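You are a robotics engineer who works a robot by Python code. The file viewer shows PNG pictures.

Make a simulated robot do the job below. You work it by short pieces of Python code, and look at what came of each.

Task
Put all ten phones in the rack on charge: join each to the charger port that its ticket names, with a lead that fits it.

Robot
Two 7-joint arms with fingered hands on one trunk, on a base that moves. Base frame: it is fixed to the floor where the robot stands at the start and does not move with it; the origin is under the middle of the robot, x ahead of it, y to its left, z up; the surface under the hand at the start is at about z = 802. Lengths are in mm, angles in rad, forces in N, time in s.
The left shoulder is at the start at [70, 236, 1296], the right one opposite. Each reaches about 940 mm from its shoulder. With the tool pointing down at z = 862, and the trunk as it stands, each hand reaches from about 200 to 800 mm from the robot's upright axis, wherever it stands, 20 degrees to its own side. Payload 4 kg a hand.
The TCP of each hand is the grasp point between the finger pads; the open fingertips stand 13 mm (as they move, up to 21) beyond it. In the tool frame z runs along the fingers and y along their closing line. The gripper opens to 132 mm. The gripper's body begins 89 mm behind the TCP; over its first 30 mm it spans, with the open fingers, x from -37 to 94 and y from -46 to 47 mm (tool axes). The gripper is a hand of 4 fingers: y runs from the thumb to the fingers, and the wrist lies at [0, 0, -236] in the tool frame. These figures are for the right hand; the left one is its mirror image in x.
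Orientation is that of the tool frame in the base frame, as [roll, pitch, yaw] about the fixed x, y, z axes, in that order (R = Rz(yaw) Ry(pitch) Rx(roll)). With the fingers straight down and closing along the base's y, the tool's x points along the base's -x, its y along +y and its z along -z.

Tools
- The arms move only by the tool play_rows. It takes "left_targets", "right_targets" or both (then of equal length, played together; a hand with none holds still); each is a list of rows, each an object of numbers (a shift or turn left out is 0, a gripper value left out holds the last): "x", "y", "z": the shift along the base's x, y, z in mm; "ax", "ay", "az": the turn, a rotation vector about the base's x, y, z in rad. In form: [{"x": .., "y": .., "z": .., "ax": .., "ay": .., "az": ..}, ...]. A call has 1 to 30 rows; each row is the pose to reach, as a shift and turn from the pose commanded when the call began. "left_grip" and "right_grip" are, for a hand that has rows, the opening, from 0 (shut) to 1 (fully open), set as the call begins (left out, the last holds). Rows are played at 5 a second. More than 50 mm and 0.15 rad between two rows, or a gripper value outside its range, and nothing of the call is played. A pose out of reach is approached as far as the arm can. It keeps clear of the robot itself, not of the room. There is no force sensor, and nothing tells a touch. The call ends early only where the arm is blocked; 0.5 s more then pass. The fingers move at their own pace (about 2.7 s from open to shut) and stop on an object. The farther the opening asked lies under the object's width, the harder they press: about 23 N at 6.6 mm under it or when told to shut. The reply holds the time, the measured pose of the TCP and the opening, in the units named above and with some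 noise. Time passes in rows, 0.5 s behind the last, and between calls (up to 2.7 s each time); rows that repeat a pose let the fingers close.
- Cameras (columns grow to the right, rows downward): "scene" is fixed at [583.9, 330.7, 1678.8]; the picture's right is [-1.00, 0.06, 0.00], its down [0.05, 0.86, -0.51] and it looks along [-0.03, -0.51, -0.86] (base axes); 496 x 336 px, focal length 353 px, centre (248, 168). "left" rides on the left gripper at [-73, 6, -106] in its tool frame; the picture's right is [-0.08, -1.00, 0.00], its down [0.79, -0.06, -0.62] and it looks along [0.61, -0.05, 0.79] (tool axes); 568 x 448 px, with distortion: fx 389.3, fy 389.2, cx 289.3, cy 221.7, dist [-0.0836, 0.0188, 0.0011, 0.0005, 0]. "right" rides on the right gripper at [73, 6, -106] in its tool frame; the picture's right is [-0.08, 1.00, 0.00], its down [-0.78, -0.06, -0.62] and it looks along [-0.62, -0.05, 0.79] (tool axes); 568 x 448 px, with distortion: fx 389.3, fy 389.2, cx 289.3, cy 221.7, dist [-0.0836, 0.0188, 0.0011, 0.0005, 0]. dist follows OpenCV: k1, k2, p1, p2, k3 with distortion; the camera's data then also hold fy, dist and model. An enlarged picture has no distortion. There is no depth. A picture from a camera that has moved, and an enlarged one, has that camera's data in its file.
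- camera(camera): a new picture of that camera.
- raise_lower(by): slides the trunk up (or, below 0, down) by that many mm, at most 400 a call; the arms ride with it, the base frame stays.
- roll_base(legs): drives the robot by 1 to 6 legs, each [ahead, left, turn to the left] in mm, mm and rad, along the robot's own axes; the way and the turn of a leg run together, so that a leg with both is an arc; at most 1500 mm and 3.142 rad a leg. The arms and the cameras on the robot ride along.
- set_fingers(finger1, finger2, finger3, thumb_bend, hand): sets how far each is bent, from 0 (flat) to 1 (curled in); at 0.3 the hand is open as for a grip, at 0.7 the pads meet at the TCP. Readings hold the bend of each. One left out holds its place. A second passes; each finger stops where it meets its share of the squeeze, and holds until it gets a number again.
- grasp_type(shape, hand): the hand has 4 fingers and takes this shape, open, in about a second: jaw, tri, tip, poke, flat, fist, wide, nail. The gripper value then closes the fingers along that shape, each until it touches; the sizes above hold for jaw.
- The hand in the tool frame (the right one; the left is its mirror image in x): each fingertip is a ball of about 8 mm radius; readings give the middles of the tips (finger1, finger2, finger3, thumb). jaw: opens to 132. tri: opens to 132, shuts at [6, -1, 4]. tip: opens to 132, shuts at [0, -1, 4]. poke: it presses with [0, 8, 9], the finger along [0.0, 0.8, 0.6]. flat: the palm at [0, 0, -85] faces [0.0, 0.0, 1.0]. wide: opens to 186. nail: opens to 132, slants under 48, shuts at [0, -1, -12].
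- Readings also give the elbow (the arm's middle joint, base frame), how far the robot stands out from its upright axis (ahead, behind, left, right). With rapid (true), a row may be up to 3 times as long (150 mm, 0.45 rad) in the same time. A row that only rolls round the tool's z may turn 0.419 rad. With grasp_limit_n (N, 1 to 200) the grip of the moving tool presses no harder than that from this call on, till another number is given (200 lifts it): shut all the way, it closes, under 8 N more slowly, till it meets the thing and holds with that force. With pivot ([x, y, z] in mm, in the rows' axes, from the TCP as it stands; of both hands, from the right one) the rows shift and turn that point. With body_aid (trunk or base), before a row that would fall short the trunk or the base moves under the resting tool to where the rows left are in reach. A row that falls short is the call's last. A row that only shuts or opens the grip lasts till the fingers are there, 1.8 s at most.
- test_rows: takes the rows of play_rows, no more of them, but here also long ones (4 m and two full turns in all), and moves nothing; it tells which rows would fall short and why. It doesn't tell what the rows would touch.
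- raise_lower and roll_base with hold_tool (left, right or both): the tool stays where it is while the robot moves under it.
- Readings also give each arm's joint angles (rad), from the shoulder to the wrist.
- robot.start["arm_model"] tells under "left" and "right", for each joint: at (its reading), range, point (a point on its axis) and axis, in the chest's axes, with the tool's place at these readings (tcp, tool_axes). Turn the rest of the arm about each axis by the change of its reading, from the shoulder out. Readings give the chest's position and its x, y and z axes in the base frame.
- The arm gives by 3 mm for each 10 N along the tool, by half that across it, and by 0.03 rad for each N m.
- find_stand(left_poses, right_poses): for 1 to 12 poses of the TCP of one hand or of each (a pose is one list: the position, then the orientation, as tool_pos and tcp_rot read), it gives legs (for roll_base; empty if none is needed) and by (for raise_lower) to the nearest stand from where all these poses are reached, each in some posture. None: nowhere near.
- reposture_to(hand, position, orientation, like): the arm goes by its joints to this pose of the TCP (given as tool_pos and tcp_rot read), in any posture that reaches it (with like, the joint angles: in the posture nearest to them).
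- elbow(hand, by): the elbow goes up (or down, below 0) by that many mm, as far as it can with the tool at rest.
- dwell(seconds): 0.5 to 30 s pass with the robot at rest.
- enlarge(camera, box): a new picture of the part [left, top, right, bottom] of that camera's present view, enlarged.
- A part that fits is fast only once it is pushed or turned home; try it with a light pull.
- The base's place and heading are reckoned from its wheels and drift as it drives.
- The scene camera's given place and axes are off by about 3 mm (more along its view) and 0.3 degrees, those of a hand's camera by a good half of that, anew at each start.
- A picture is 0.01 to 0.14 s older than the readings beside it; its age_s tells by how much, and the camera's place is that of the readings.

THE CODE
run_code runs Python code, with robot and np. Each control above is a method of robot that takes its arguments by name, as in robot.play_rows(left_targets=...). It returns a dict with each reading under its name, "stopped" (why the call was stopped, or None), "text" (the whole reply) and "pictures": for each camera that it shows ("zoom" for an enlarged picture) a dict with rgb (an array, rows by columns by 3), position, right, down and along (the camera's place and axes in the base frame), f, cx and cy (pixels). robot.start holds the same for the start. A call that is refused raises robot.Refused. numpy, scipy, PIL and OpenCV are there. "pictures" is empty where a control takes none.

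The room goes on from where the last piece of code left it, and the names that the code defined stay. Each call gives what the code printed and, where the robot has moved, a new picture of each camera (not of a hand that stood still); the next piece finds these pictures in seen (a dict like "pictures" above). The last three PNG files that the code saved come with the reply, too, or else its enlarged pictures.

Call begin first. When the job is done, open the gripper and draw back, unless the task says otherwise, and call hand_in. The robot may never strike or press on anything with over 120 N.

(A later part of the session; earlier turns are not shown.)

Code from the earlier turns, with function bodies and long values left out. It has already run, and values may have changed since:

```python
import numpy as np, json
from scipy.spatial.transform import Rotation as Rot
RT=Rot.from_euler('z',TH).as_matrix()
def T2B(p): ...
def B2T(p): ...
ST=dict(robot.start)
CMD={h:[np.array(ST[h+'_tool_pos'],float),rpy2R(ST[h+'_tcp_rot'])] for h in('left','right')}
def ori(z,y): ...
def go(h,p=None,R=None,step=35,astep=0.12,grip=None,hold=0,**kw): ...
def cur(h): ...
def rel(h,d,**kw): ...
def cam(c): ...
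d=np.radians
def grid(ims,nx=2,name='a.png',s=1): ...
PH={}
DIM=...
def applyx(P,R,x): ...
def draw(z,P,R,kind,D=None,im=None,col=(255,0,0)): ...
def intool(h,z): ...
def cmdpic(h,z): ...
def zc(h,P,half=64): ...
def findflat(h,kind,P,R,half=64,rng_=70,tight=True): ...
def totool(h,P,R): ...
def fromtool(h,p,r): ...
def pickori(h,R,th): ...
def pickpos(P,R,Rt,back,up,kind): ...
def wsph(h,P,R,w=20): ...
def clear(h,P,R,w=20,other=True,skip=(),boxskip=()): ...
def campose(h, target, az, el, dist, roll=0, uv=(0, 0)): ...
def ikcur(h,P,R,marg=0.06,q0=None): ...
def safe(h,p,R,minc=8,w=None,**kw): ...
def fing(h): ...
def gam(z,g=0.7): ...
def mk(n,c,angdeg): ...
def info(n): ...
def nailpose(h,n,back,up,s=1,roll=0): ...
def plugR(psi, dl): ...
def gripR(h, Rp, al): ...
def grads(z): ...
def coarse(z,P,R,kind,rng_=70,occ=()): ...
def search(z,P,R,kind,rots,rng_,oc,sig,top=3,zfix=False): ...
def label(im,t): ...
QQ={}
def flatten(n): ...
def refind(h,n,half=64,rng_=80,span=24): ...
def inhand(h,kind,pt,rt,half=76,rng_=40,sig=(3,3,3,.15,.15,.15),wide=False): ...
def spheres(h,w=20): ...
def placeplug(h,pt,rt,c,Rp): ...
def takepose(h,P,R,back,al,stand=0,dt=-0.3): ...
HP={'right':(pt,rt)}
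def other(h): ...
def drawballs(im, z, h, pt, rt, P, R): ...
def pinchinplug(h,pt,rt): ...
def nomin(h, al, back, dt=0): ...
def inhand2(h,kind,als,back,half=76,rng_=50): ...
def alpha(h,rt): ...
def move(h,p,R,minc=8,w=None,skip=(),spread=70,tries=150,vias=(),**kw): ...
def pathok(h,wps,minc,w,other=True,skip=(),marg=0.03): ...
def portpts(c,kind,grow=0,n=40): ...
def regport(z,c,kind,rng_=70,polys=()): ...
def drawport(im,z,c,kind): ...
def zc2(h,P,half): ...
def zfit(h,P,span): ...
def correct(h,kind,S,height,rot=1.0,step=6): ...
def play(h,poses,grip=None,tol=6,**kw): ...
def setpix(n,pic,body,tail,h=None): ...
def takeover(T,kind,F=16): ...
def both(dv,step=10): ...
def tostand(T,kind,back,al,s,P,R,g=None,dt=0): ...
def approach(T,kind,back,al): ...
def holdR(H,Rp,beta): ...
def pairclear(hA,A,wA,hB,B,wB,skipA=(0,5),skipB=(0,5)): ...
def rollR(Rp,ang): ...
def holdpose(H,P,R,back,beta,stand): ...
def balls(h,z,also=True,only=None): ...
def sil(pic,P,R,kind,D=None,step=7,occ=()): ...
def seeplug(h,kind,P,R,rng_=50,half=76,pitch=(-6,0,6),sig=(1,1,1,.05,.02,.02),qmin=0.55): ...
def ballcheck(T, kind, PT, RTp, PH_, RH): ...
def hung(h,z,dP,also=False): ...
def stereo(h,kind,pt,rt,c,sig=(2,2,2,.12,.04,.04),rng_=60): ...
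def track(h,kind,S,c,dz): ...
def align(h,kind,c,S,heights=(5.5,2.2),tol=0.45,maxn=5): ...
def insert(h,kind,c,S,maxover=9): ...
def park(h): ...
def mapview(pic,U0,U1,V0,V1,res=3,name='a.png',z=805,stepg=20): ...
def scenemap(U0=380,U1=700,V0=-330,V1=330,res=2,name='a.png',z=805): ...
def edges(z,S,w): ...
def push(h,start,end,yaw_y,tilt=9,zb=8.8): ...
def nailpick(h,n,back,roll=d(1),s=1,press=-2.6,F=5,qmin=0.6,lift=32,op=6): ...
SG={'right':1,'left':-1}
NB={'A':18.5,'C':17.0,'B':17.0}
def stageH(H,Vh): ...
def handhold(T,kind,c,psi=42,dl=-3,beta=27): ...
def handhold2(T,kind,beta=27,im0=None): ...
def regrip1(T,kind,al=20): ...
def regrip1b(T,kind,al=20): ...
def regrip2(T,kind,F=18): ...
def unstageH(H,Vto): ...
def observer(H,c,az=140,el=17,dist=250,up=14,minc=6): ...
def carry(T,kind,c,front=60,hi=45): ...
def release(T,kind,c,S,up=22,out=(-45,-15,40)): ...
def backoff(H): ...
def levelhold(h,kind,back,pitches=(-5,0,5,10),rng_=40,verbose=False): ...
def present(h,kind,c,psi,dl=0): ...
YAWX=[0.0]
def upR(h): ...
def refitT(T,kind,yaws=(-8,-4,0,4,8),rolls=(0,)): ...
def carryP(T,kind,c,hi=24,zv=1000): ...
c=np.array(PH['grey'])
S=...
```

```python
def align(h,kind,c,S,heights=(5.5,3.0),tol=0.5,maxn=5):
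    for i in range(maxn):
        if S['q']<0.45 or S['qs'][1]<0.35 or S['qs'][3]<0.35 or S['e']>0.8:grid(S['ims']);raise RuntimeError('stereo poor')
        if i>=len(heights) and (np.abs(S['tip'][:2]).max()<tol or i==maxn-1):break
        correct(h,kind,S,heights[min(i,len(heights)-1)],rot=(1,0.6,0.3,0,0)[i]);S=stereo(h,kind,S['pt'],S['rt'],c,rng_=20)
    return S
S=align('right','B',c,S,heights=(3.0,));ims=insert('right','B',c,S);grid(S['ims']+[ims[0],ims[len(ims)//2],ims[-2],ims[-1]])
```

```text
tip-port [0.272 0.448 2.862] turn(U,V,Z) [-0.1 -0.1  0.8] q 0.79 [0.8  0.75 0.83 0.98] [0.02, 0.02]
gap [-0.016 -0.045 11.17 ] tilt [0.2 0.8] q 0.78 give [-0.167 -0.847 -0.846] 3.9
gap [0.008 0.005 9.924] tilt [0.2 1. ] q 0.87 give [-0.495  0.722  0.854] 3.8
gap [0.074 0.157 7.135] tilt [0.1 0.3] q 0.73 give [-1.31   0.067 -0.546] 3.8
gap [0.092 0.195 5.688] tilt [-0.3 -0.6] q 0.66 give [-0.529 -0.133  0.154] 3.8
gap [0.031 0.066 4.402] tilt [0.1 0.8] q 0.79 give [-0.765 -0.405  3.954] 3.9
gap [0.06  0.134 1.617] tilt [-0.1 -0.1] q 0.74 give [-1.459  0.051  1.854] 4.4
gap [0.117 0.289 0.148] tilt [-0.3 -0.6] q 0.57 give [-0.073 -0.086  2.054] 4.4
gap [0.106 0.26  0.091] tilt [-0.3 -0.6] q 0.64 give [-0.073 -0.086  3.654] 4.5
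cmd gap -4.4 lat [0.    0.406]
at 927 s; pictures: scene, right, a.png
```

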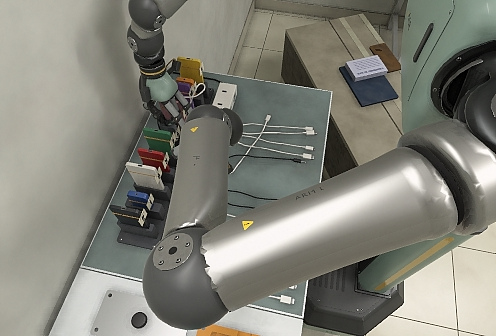

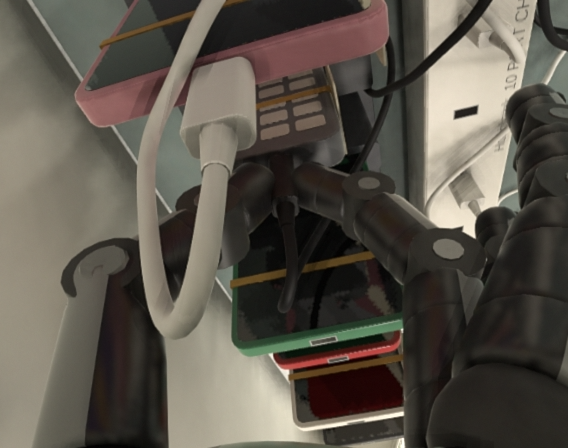

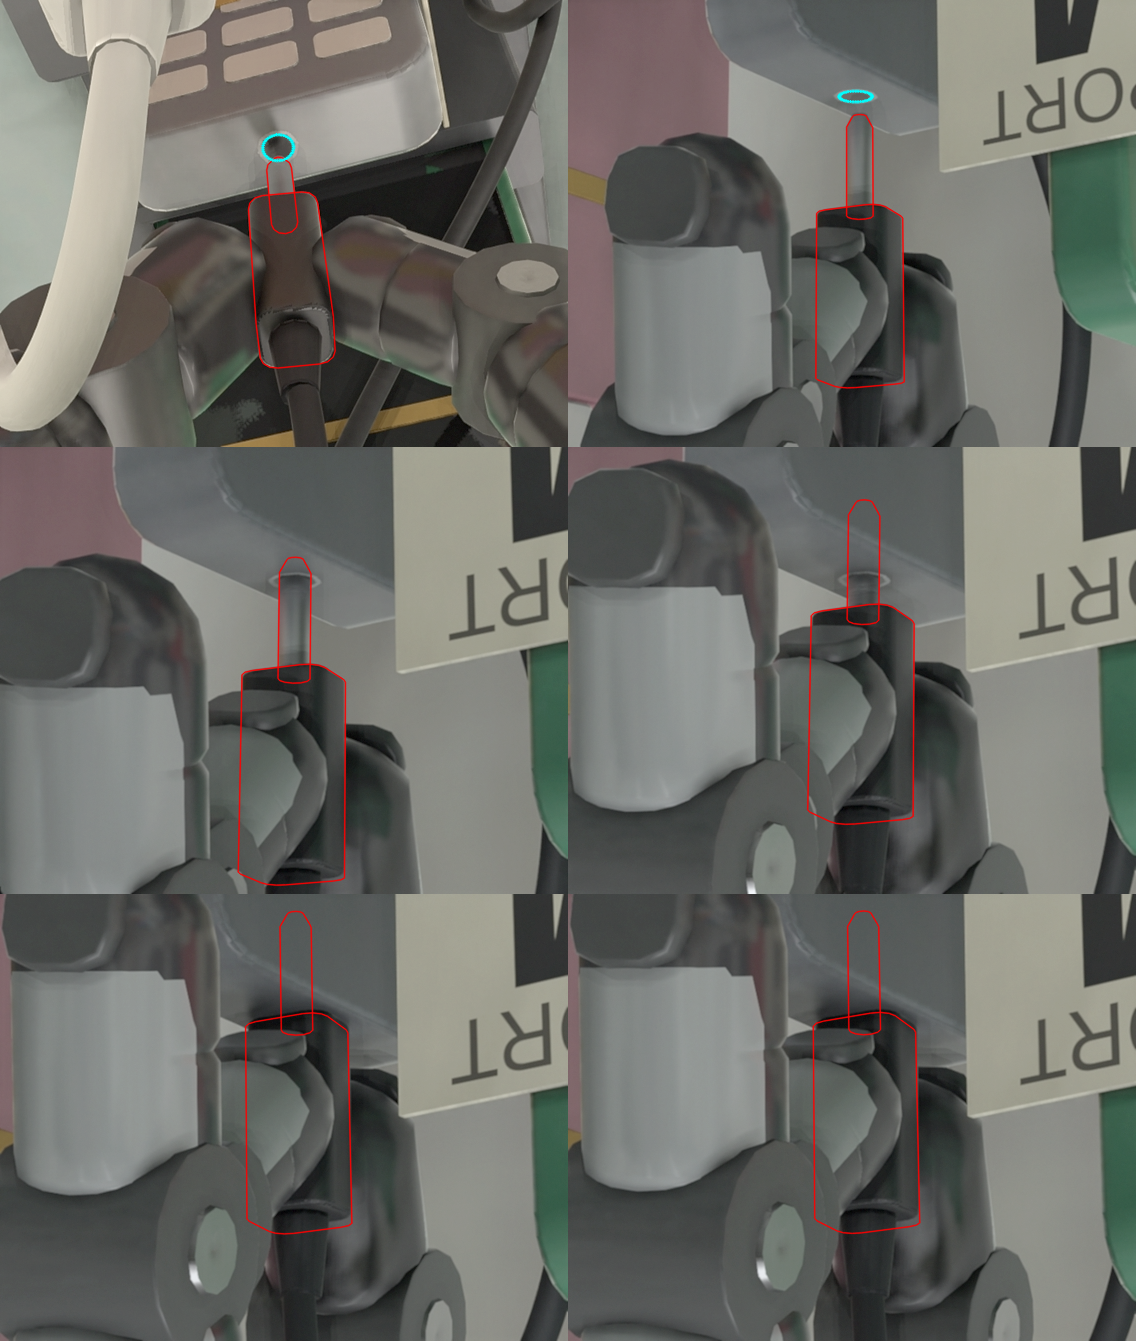

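```python
def releaseP(T,kind,c,S,up=85,op=14):
    s=SG[T];H=other(T);rel(T,[0,0,max(0,min(S['over']-2.0,5))],step=2,hold=1,tol=15)
    go(T,grip=(DIM[kind]['w']+op)/132,hold=5);zt=RT.T@CMD[T][1][:,2]
    rel(T,-zt*25,step=6);i1=cam(T);rel(T,-zt*(up-25),step=10,hold=1)
    z=zfit(H,T2B(np.array(c)+[0,0,12]),44);return [i1,gam(z),cam(T),cam(H)]
grid(releaseP('right','B',c,S))
```

```text
at 933 s; pictures: scene, right, a.png
```

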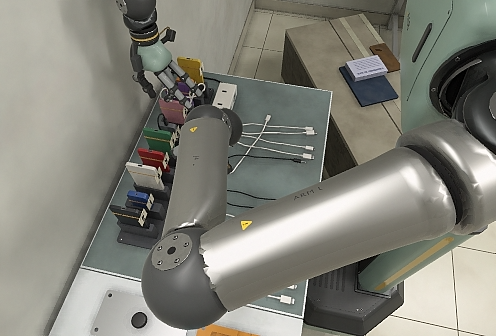

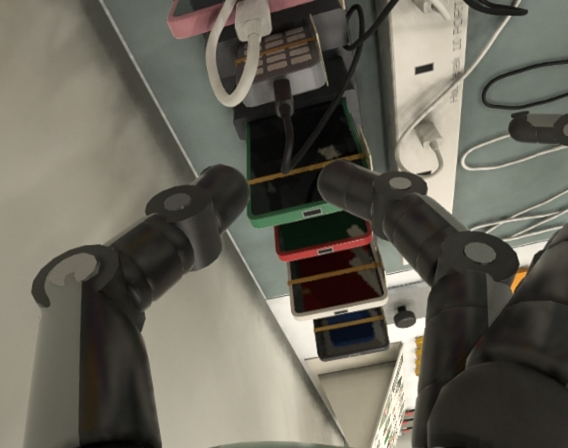

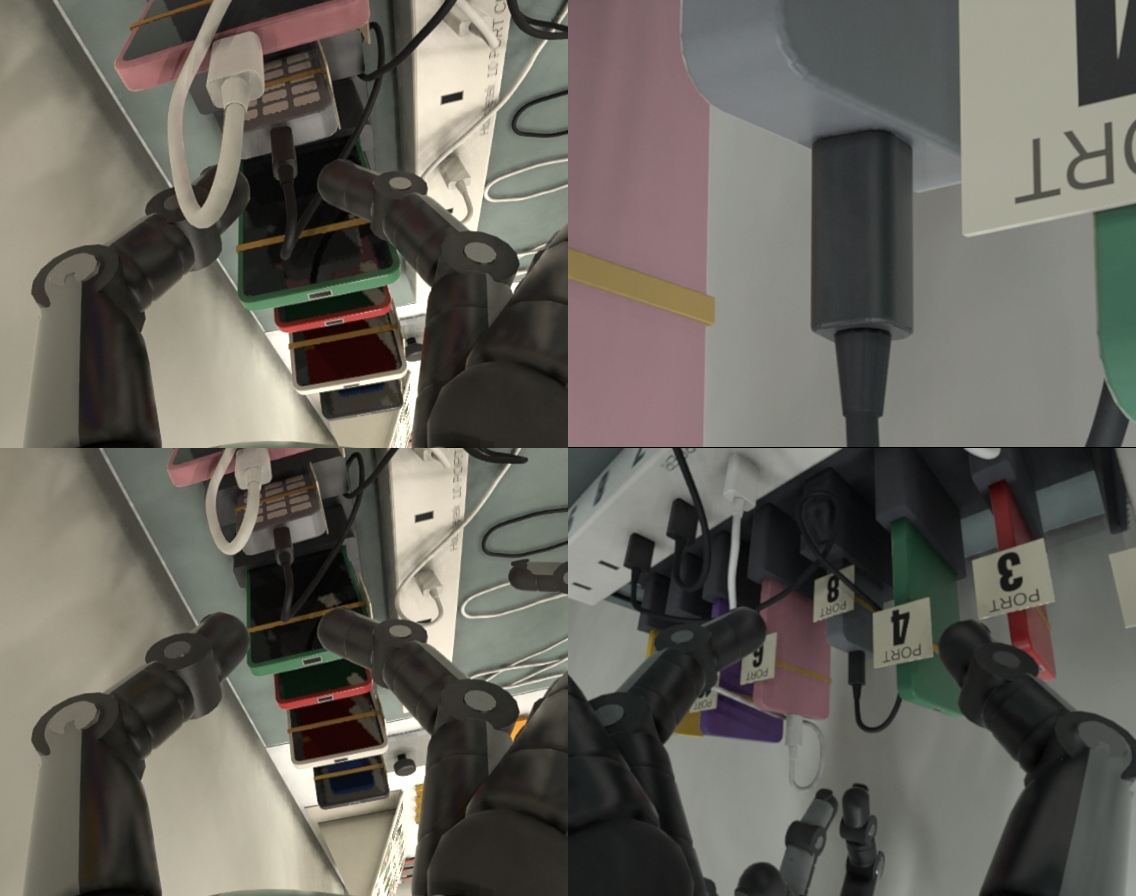

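```python
YAWX[0]=0
rel('right',[0,0,35],step=12);backoff('left');park('left')
rel('right',[-170,0,0],step=25)
move('right',[560,-330,990],ori([0,0.3,-1],[-1,0.4,0]))
_=scenemap(380,800,-330,170,res=2.4)
```

```text
at 945 s; pictures: scene, right, left, a.png
```

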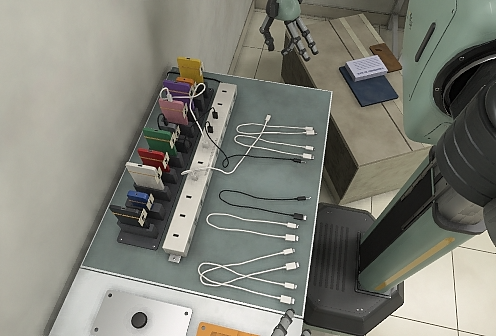

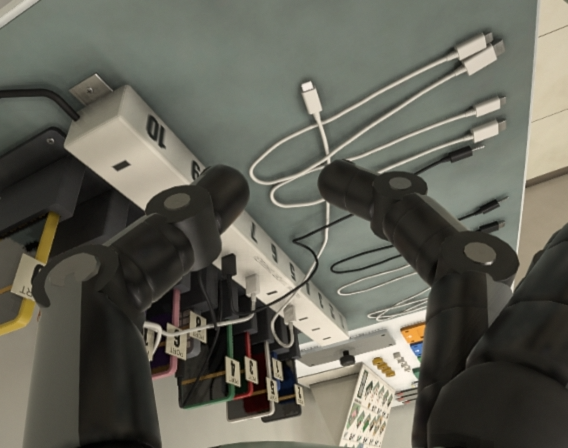

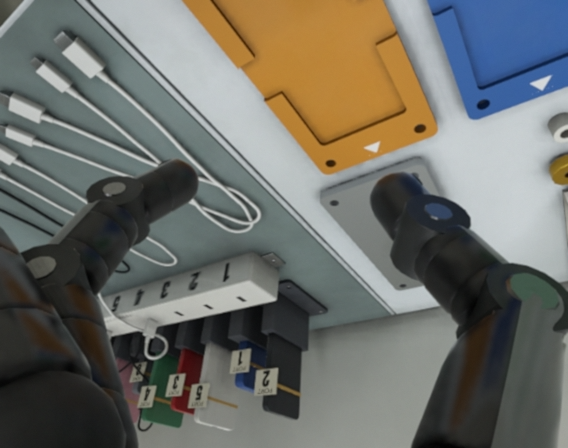

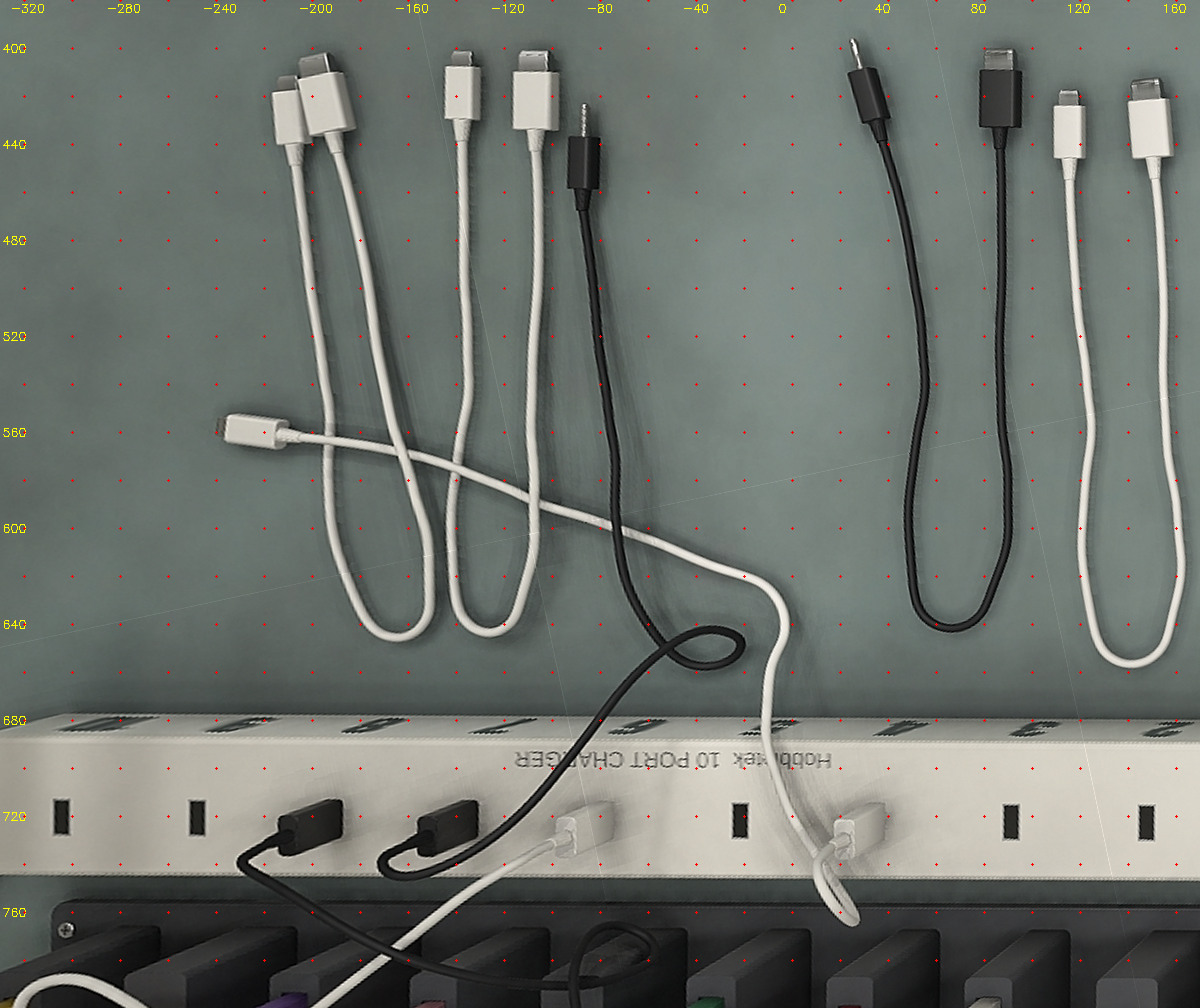

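```python
push('right',[468,-97],[[465,-90],[457,-86],[453,-75],[452,-52]],[0,1])
move('right',[455,-70,868],ori([-0.2,0,-1],[0,1,0]),hold=1)
pic=cmdpic('right',cam('right'))
_=mapview(pic,390,600,-200,60,res=4)
```

```text
push err [-1.114 -0.116 -0.493] [ 0.626 -0.501 -1.293]
at 956 s; pictures: scene, right, a.png
```

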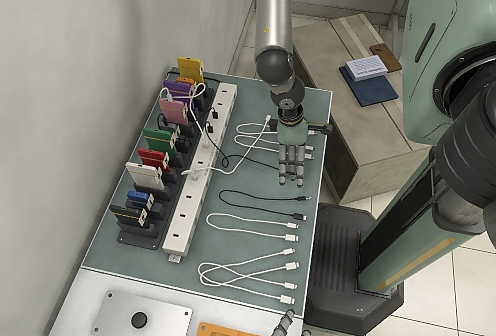

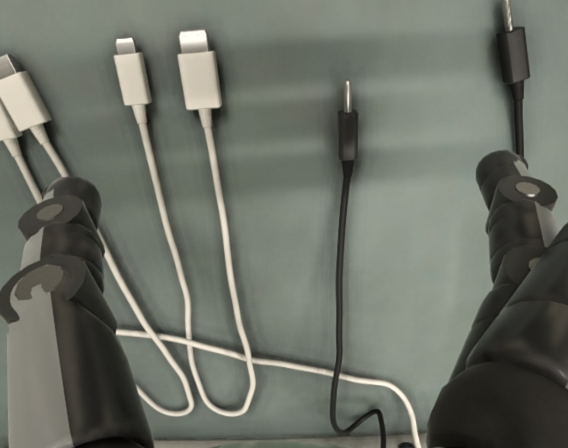

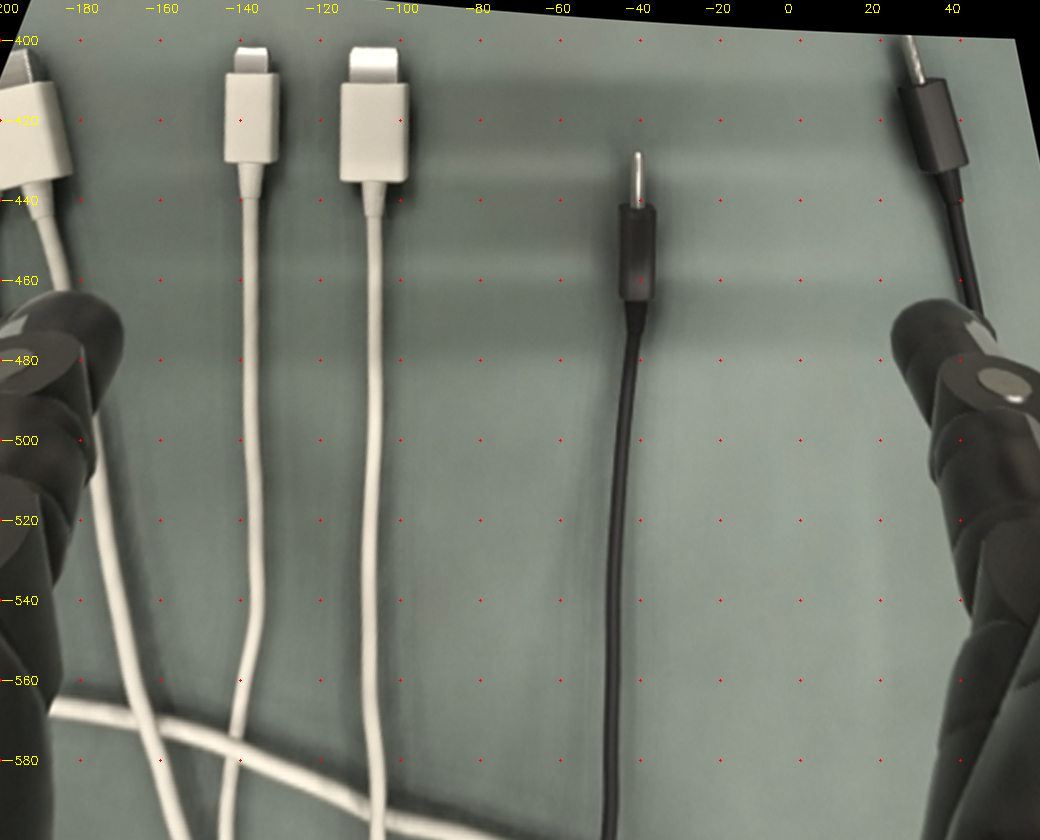

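```python
mk('5B',(453,-40.5),179)
grid(nailpick('right','5B',NB['B']+0.5,qmin=0.5),name='b.png')
grid(handhold('right','B',[510,-70,945]))
```

```text
5B c=[452.445 -40.768 806.094] ang=179.4 q 0.82
5B c=[453.004 -40.153 806.042] ang=179.4 q 0.85
press [-0.493  0.205  1.488]
f[-0.3, 10.2, -10.8] t[0.6, -12.7, -13.2] s[-23.3, 96.5, -6.1] w5.6 b[0.08, 0.74, 0.07, 0.9]
f[-0.3, 10.2, -10.8] t[0.6, -12.7, -13.2] s[-23.3, 92.2, -3.3] w5.6 b[0.12, 0.74, 0.11, 0.9]
level [17.543 -0.999 -5.321] a [ 1.    -0.011  0.   ] w [-0.011 -0.998 -0.058] q [0.87 0.87 0.91]
[array([-10.666,   6.108, -17.965]), array([ 12.324,   7.17 , -16.816])]
level [17.573 -1.138 -6.071] a [ 0.999 -0.018 -0.028] w [-0.02  -0.998 -0.057] q [0.86 0.85 0.79]
see left shift(w,t,a) [-0.116  1.947  0.157] turn [-0.9  0.2 -0.1] depth -0.1 q 0.77 pinch [-10.171  -1.688  15.204]
see left shift(w,t,a) [0.277 0.301 1.067] turn [-0.3  0.4 -0.4] depth -0.2 q 0.73 pinch [-0.509 -0.231 -4.873]
at 980 s; pictures: scene, right, left, b.png, a.png
```

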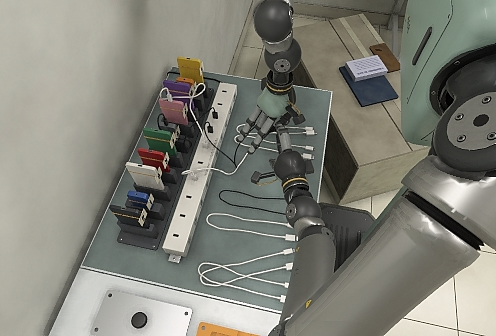

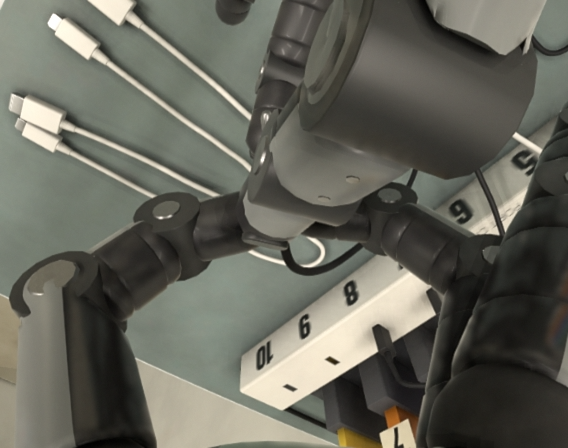

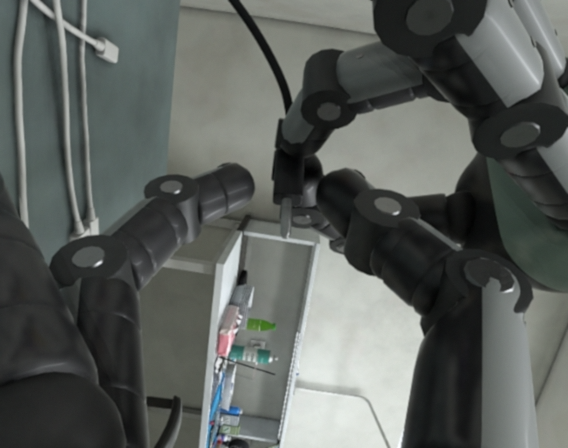

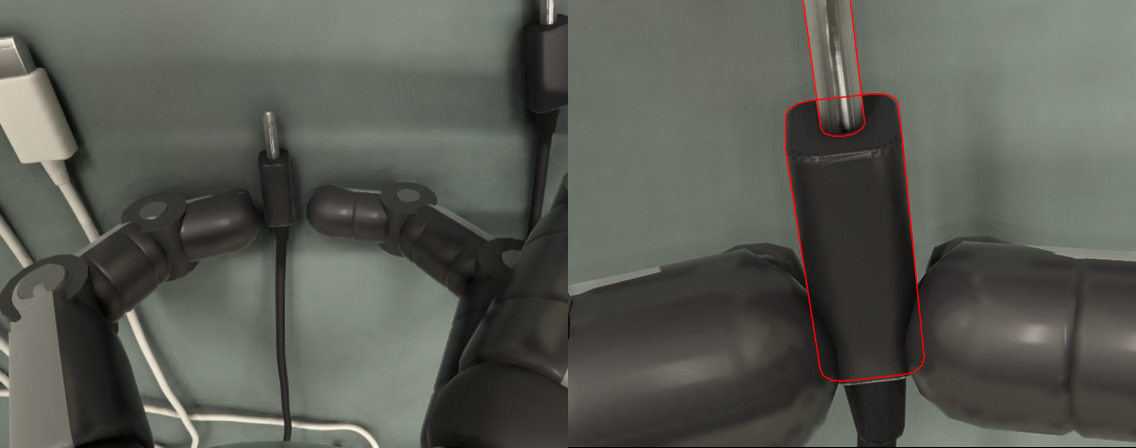

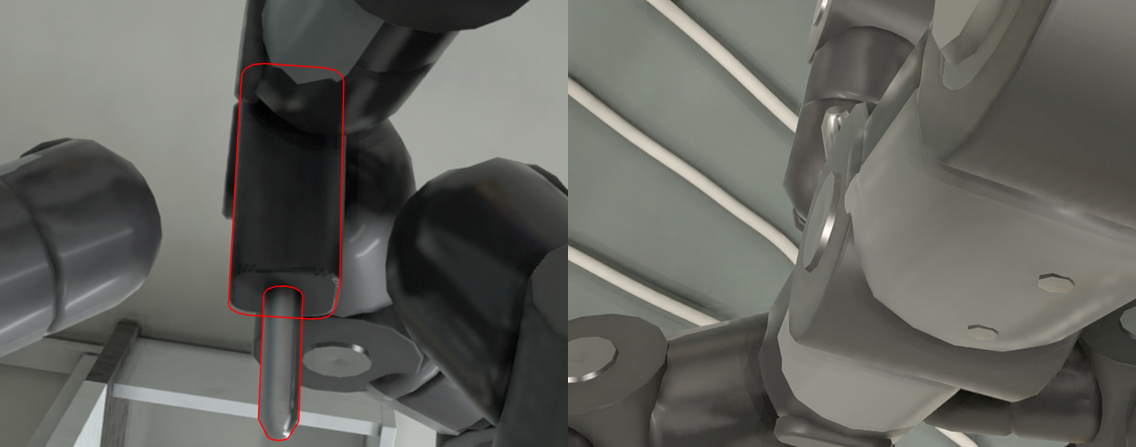

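```python
grid(regrip1('right','B',al=12))
```

```text
H f[0.6, 8.4, 4.1] t[0.4, -13.4, 3.8] s[22.8, 82.0, 1.9] w8.3 b[0.23, 0.7, 0.22, 0.67]
H sees 0.85 [ 0.006 -0.234  0.245] [ 1.9 -0.   0. ]
T sees 0.78 [0.224 0.774 1.456] [-0.  -0.1  0.2]
see right shift(w,t,a) [-0.05  -0.564 -0.174] turn [-0.  -0.1  0. ] depth 0.2 q 0.62 pinch [  0.274   0.761 -15.03 ]
ballcheck (score,along ray,t) [[1.3, 0.6, -0.01], [0.36, -2.6, 2.62]]
  off [-0.047 -0.136 -0.587]
at 998 s; pictures: scene, right, left, a.png
```

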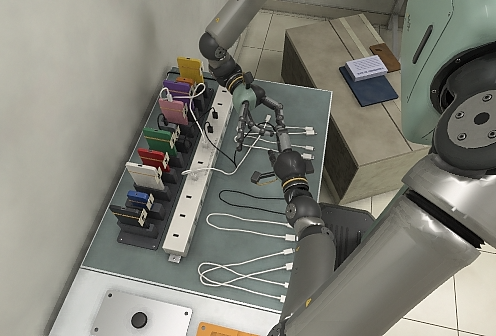

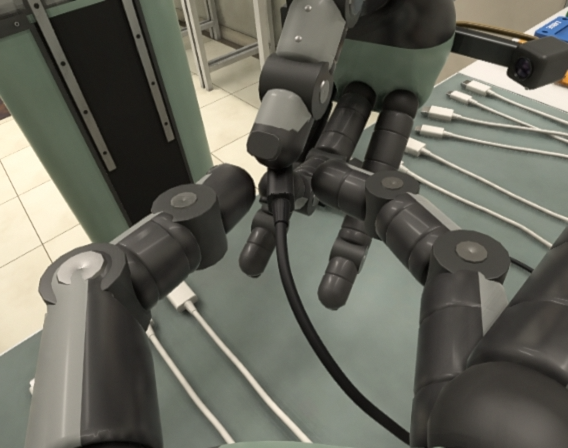

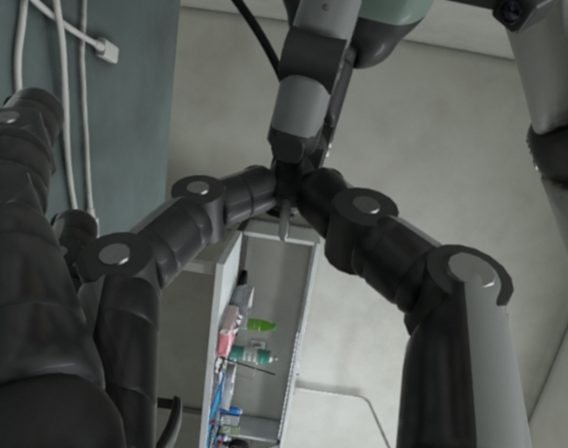

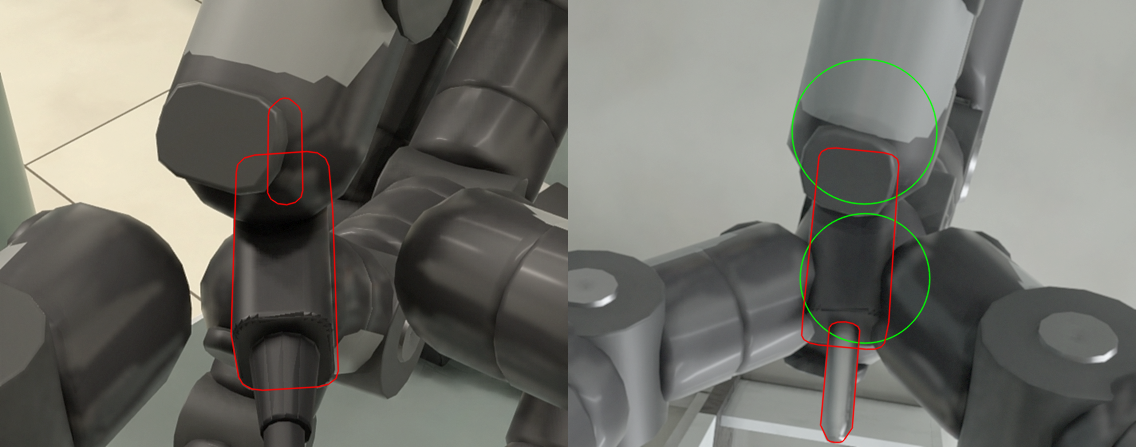

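```python
ims=regrip2('right','B');grid(ims+[refitT('right','B')],3,name='b.png',s=0.7)
YAWX[0]=0;c=np.array(PH['orange'])
unstageH('left',c[1]);carryP('right','B',c);observer('left',c,az=148,el=19)
grid([zfit('right',T2B(c+[0,0,20]),70),zfit('left',T2B(c+[0,0,20]),70)])
```

```text
T f[-0.6, 8.4, 4.6] t[0.8, -10.2, 2.5] s[-22.2, 82.5, 2.4] w3.6 b[0.26, 0.7, 0.22, 0.69]
see left shift(w,t,a) [-0.316  0.834 -0.607] turn [-0.3 -0.1  0. ] depth 0.1 q 0.70 pinch [-12.765   0.587  23.111]
see right shift(w,t,a) [ 0.273 -0.492 -0.339] turn [0.6 2.7 0.4] depth 0.1 q 0.69 pinch [  0.91    0.692 -15.171]
alpha 11.743265857546048
refit [0.39 0.49 0.73 0.74 0.48] [-0.   1.3  0.8] pinch [  1.426   0.758 -15.213] alpha 11.8
clear (np.float64(37.3), 't_purple', 1)
at 1026 s; pictures: scene, right, left, b.png, a.png
```

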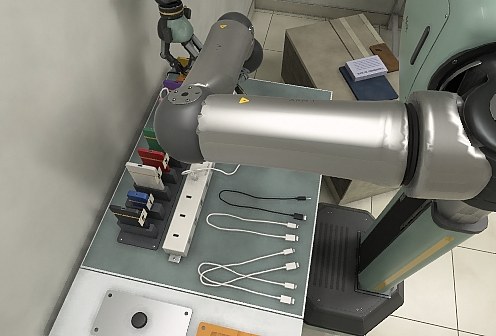

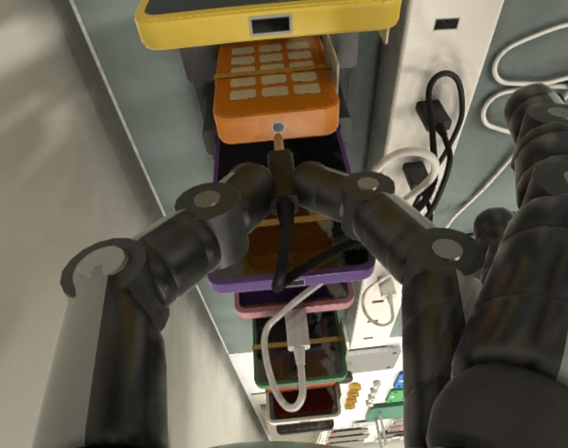

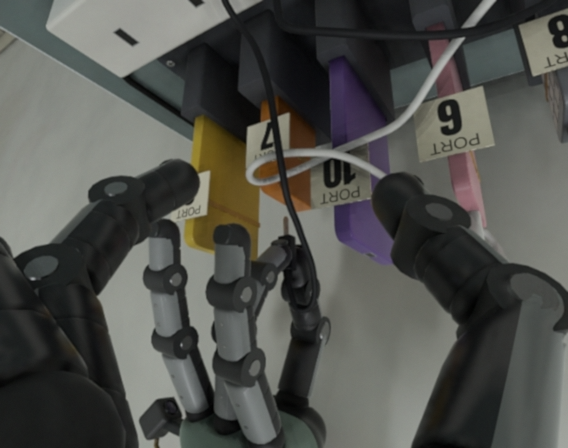

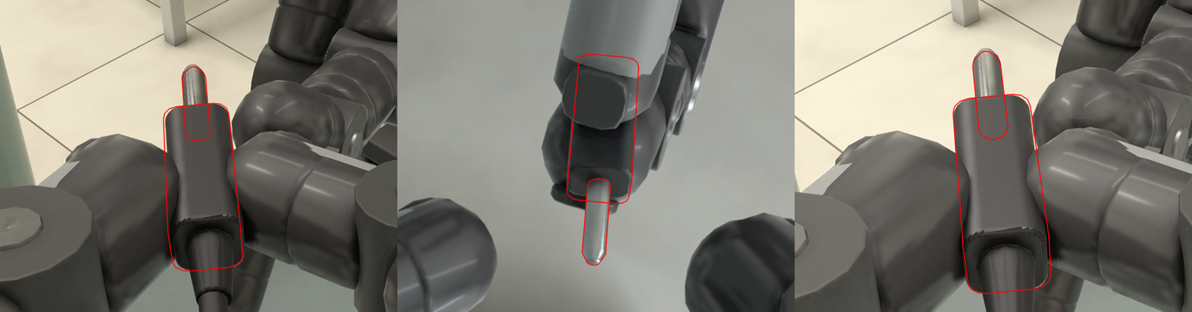

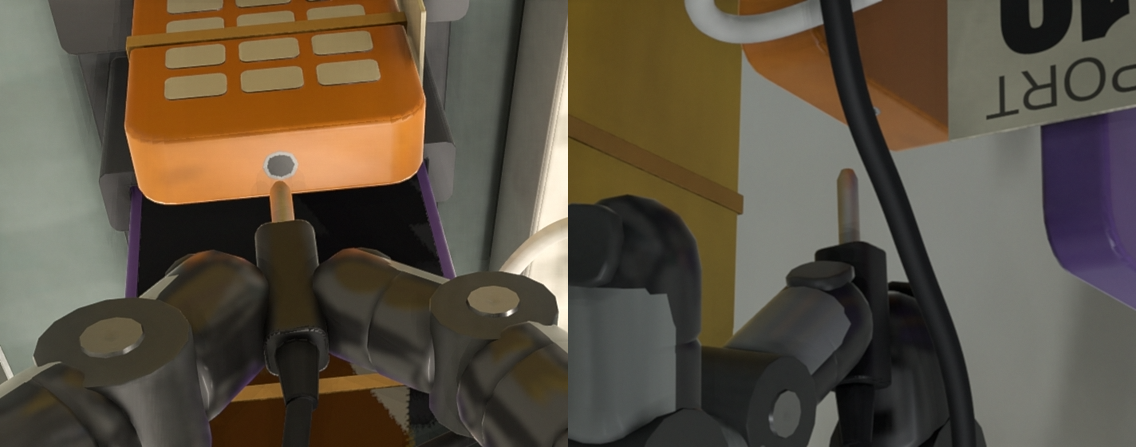

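```python
def reobs(H,c,az,el,dist=250,up=14):
    s=SG[other(H)];P_,R_=campose(H,np.array(c)+[0,0,up],d(az*s),d(el),dist,0);move(H,B2T(P_),R_,hold=2,minc=5,step=12,astep=0.06)
reobs('left',c,155,19)
S=stereo('right','B',*HP['right'],c,rng_=40);grid(S['ims'])
```

```text
tip-port [ 0.67  -3.033  9.546] turn(U,V,Z) [ 2.7 -0.1 -0.1] q 0.89 [0.85 1.   0.87 1.  ] [0.09, 0.09]
at 1028 s; pictures: scene, left, a.png
```

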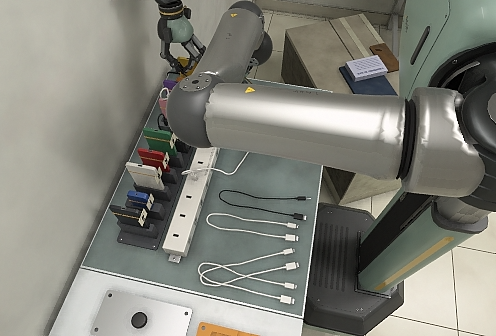

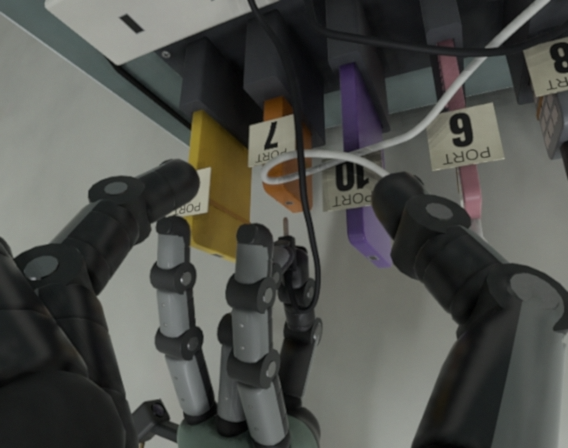

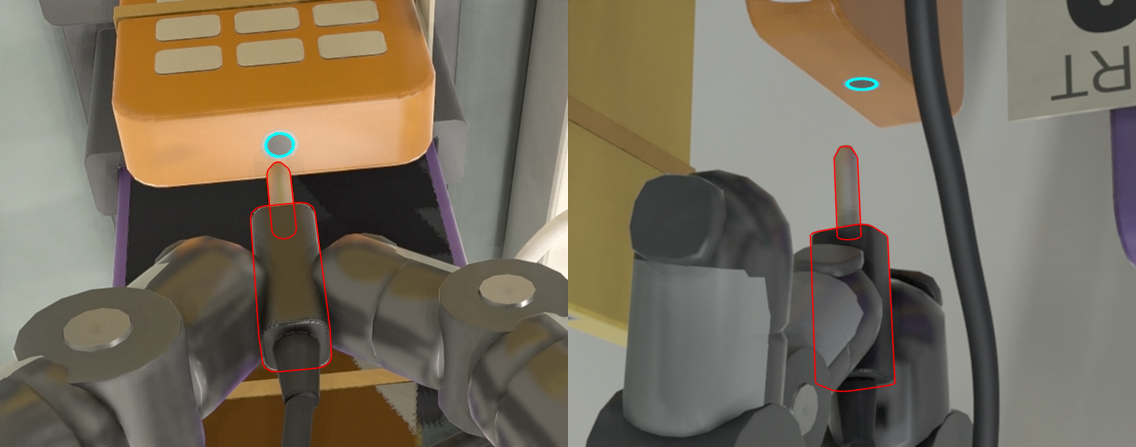

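```python
S=align('right','B',c,S);ims=insert('right','B',c,S);grid(S['ims']+[ims[0],ims[-1]])
```

```text
tip-port [-0.841  0.386  5.471] turn(U,V,Z) [0.5 0.1 0.1] q 0.90 [0.95 0.98 0.85 1.  ] [0.03, 0.03]
tip-port [-0.383  0.234  3.494] turn(U,V,Z) [ 0.3 -0.1  0.3] q 0.91 [0.89 0.8  0.91 1.  ] [0.01, 0.01]
gap [ 0.055  0.265 11.71 ] tilt [-0.2 -0.3] q 0.75 give [-0.808  0.626  0.612] 3.9
gap [0.029 0.123 9.83 ] tilt [ 0.  -0.6] q 0.82 give [-0.658  0.46  -0.288] 4.0
gap [0.013 0.063 7.541] tilt [ 0.  -0.5] q 0.80 give [-1.28   0.081  0.012] 4.0
gap [0.02  0.093 6.054] tilt [-0.1 -0.3] q 0.69 give [-2.071  0.693  1.612] 4.1
gap [0.04  0.207 5.286] tilt [-0.  -1.2] q 0.67 give [-1.719  0.168  3.012] 4.1
gap [0.072 0.367 4.141] tilt [-0.3 -1.1] q 0.60 give [-0.369  0.811  3.812] 4.7
gap [0.034 0.192 0.245] tilt [-0.2 -2.5] q 0.50 give [-1.174  0.204  2.012] 4.8
gap [-0.02  -0.099  0.115] tilt [-0.1 -0.1] q 0.62 give [-1.427  0.183  3.412] 4.8
cmd gap -5.1000000000000005 lat [ 0.    -1.076]
at 1037 s; pictures: scene, right, a.png
```

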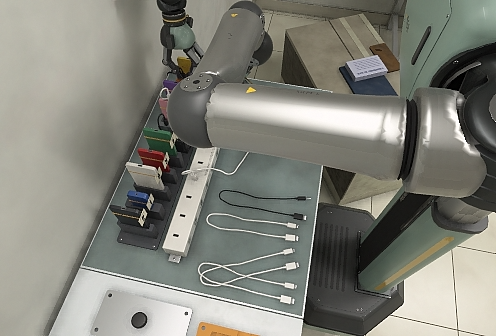

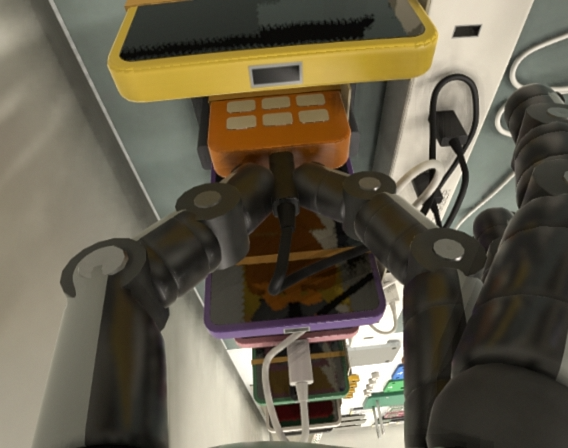

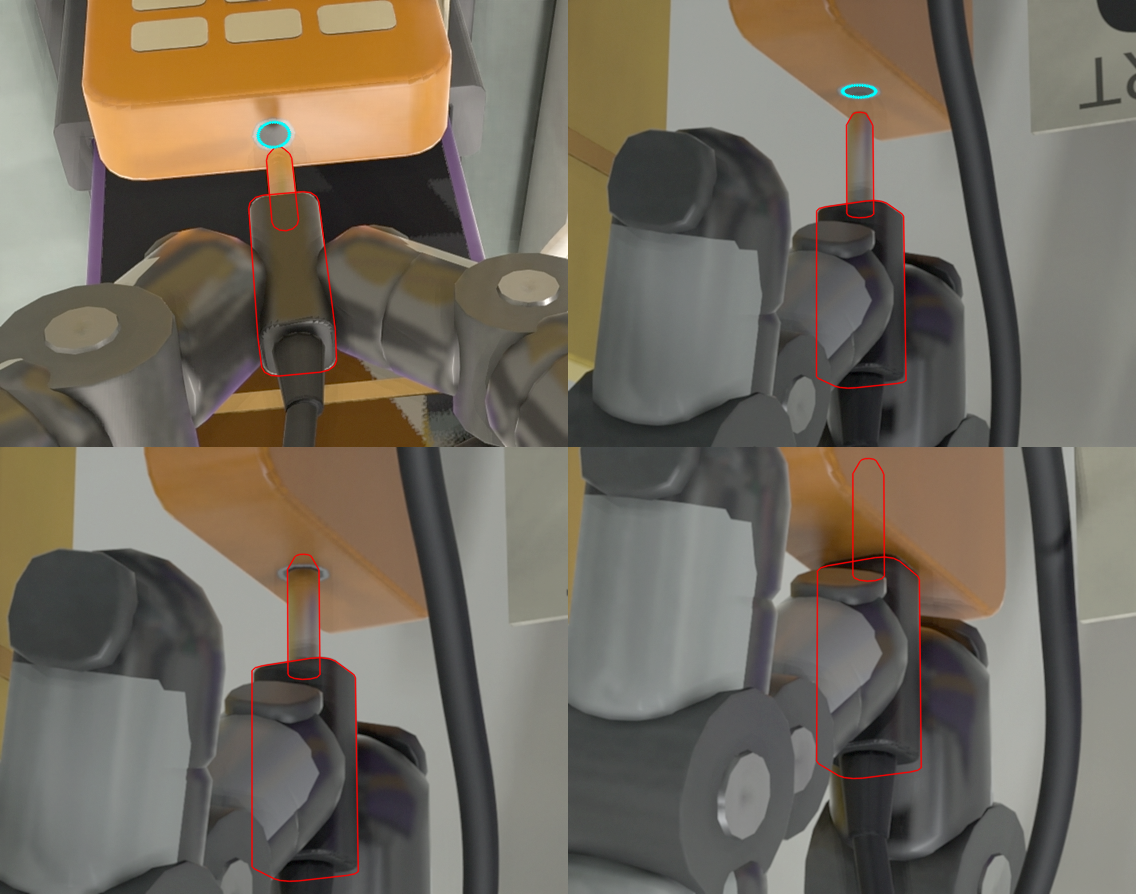

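```python
grid(releaseP('right','B',c,S),name='b.png')
rel('right',[0,0,30],step=12);backoff('left');park('left')
rel('right',[-170,0,0],step=25)
move('right',[560,-330,990],ori([0,0.3,-1],[-1,0.4,0]))
_=scenemap(380,800,-330,170,res=2.4)
```

```text
at 1057 s; pictures: scene, right, left, b.png, a.png
```

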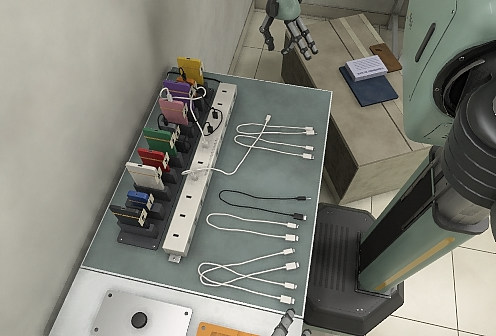

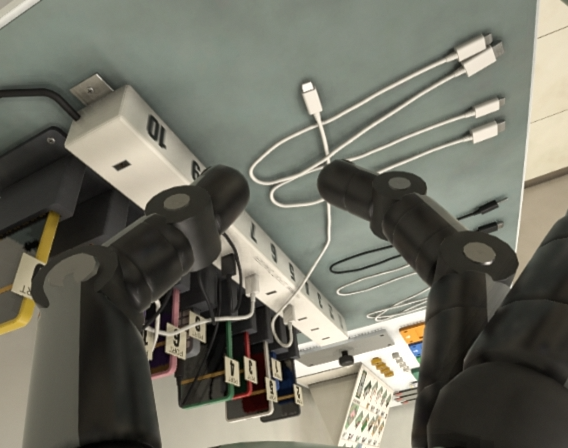

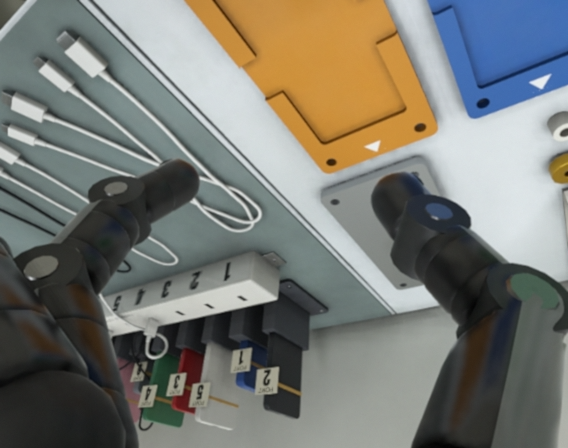

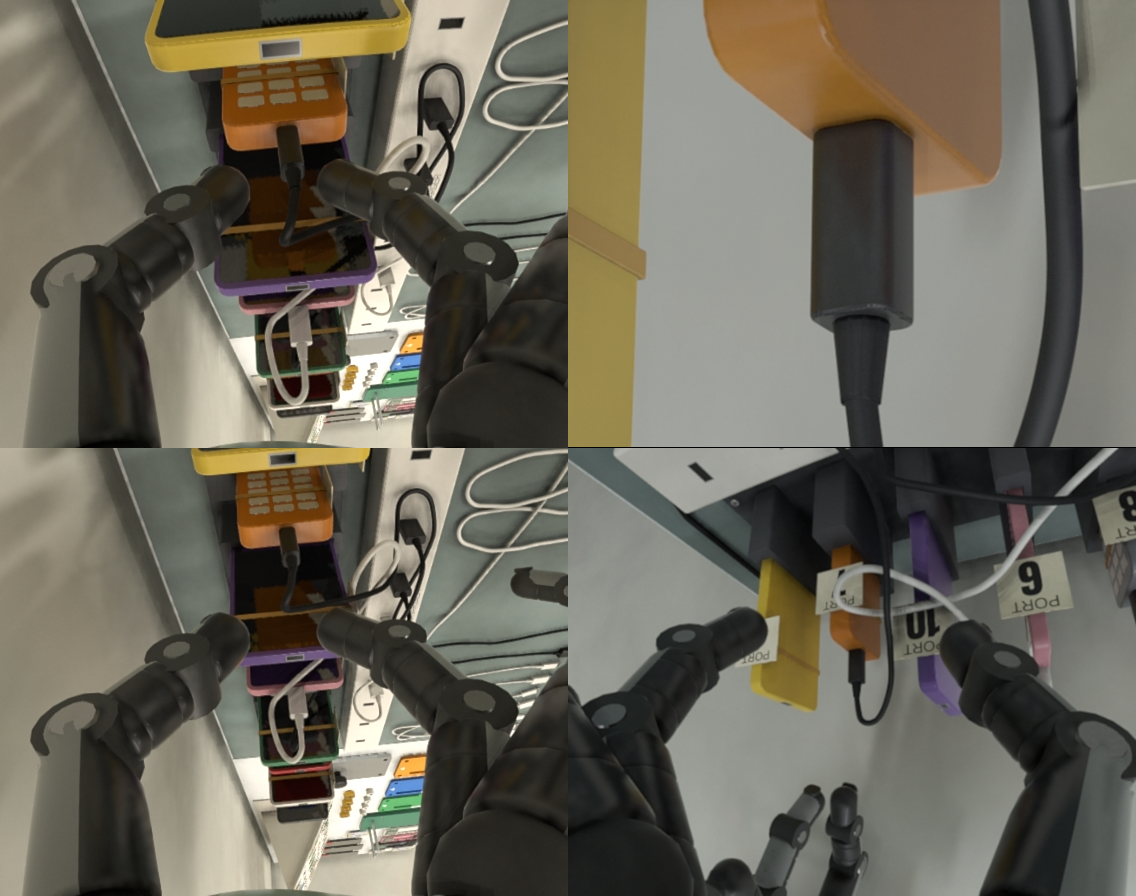

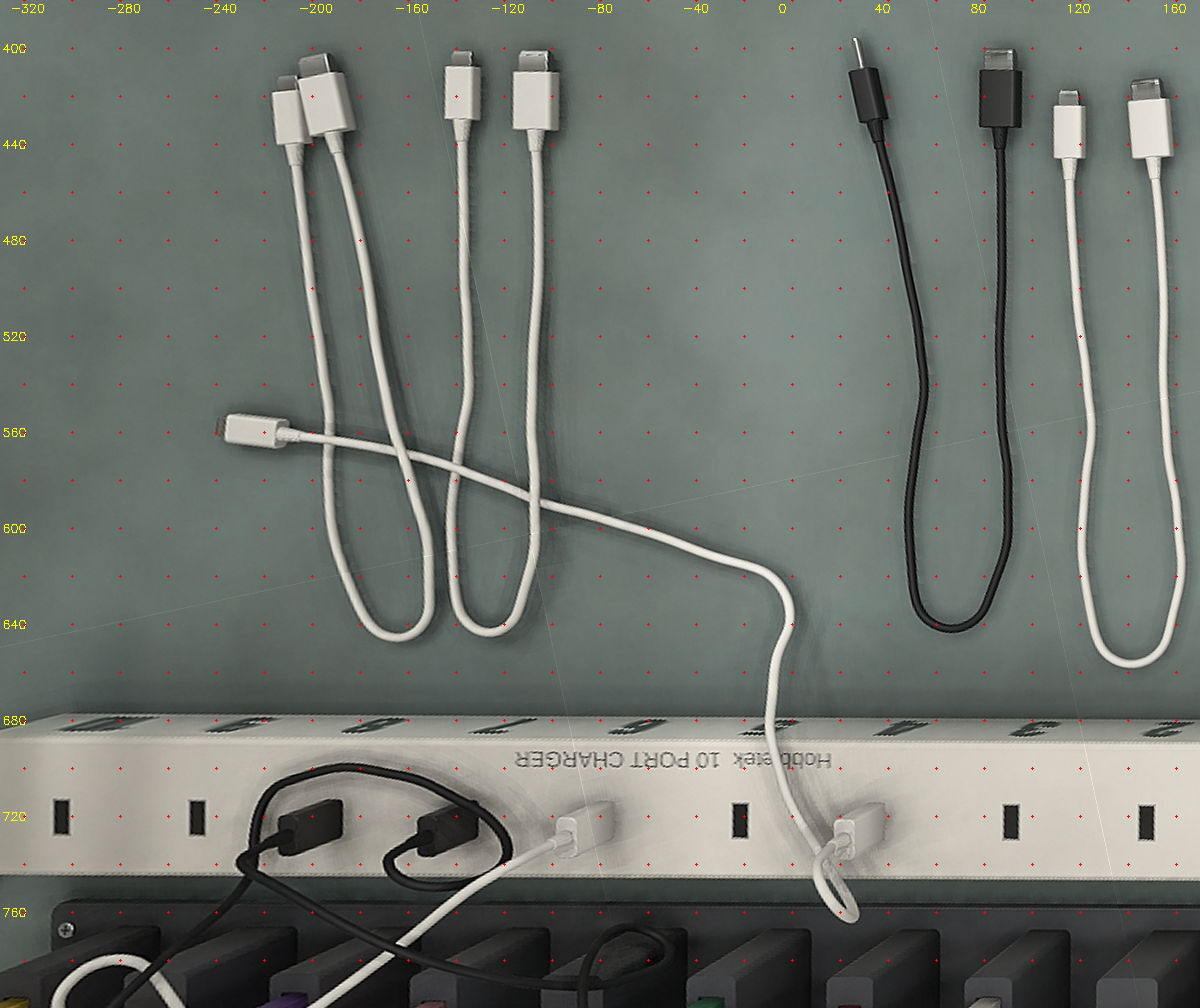

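```python
def lookat(h,U,V,box=None,res=4):
    if h=='right':move(h,[U+10,V,868],ori([-0.2,0,-1],[0,1,0]),hold=1)
    else:move(h,[U+10,V,868],ori([-0.2,0,-1],[0,-1,0]),hold=1)
    pic=cmdpic(h,cam(h));box=box or (390,600,V-130,V+130);mapview(pic,*box,res=res);return pic
push('right',[439,-123],[[432,-114],[428,-103],[428,-85]],[0,1])
pic=lookat('right',445,-120)
```

```text
push err [-1.011  0.499 -0.293] [-0.128 -0.769 -0.393]
at 1067 s; pictures: scene, right, a.png
```

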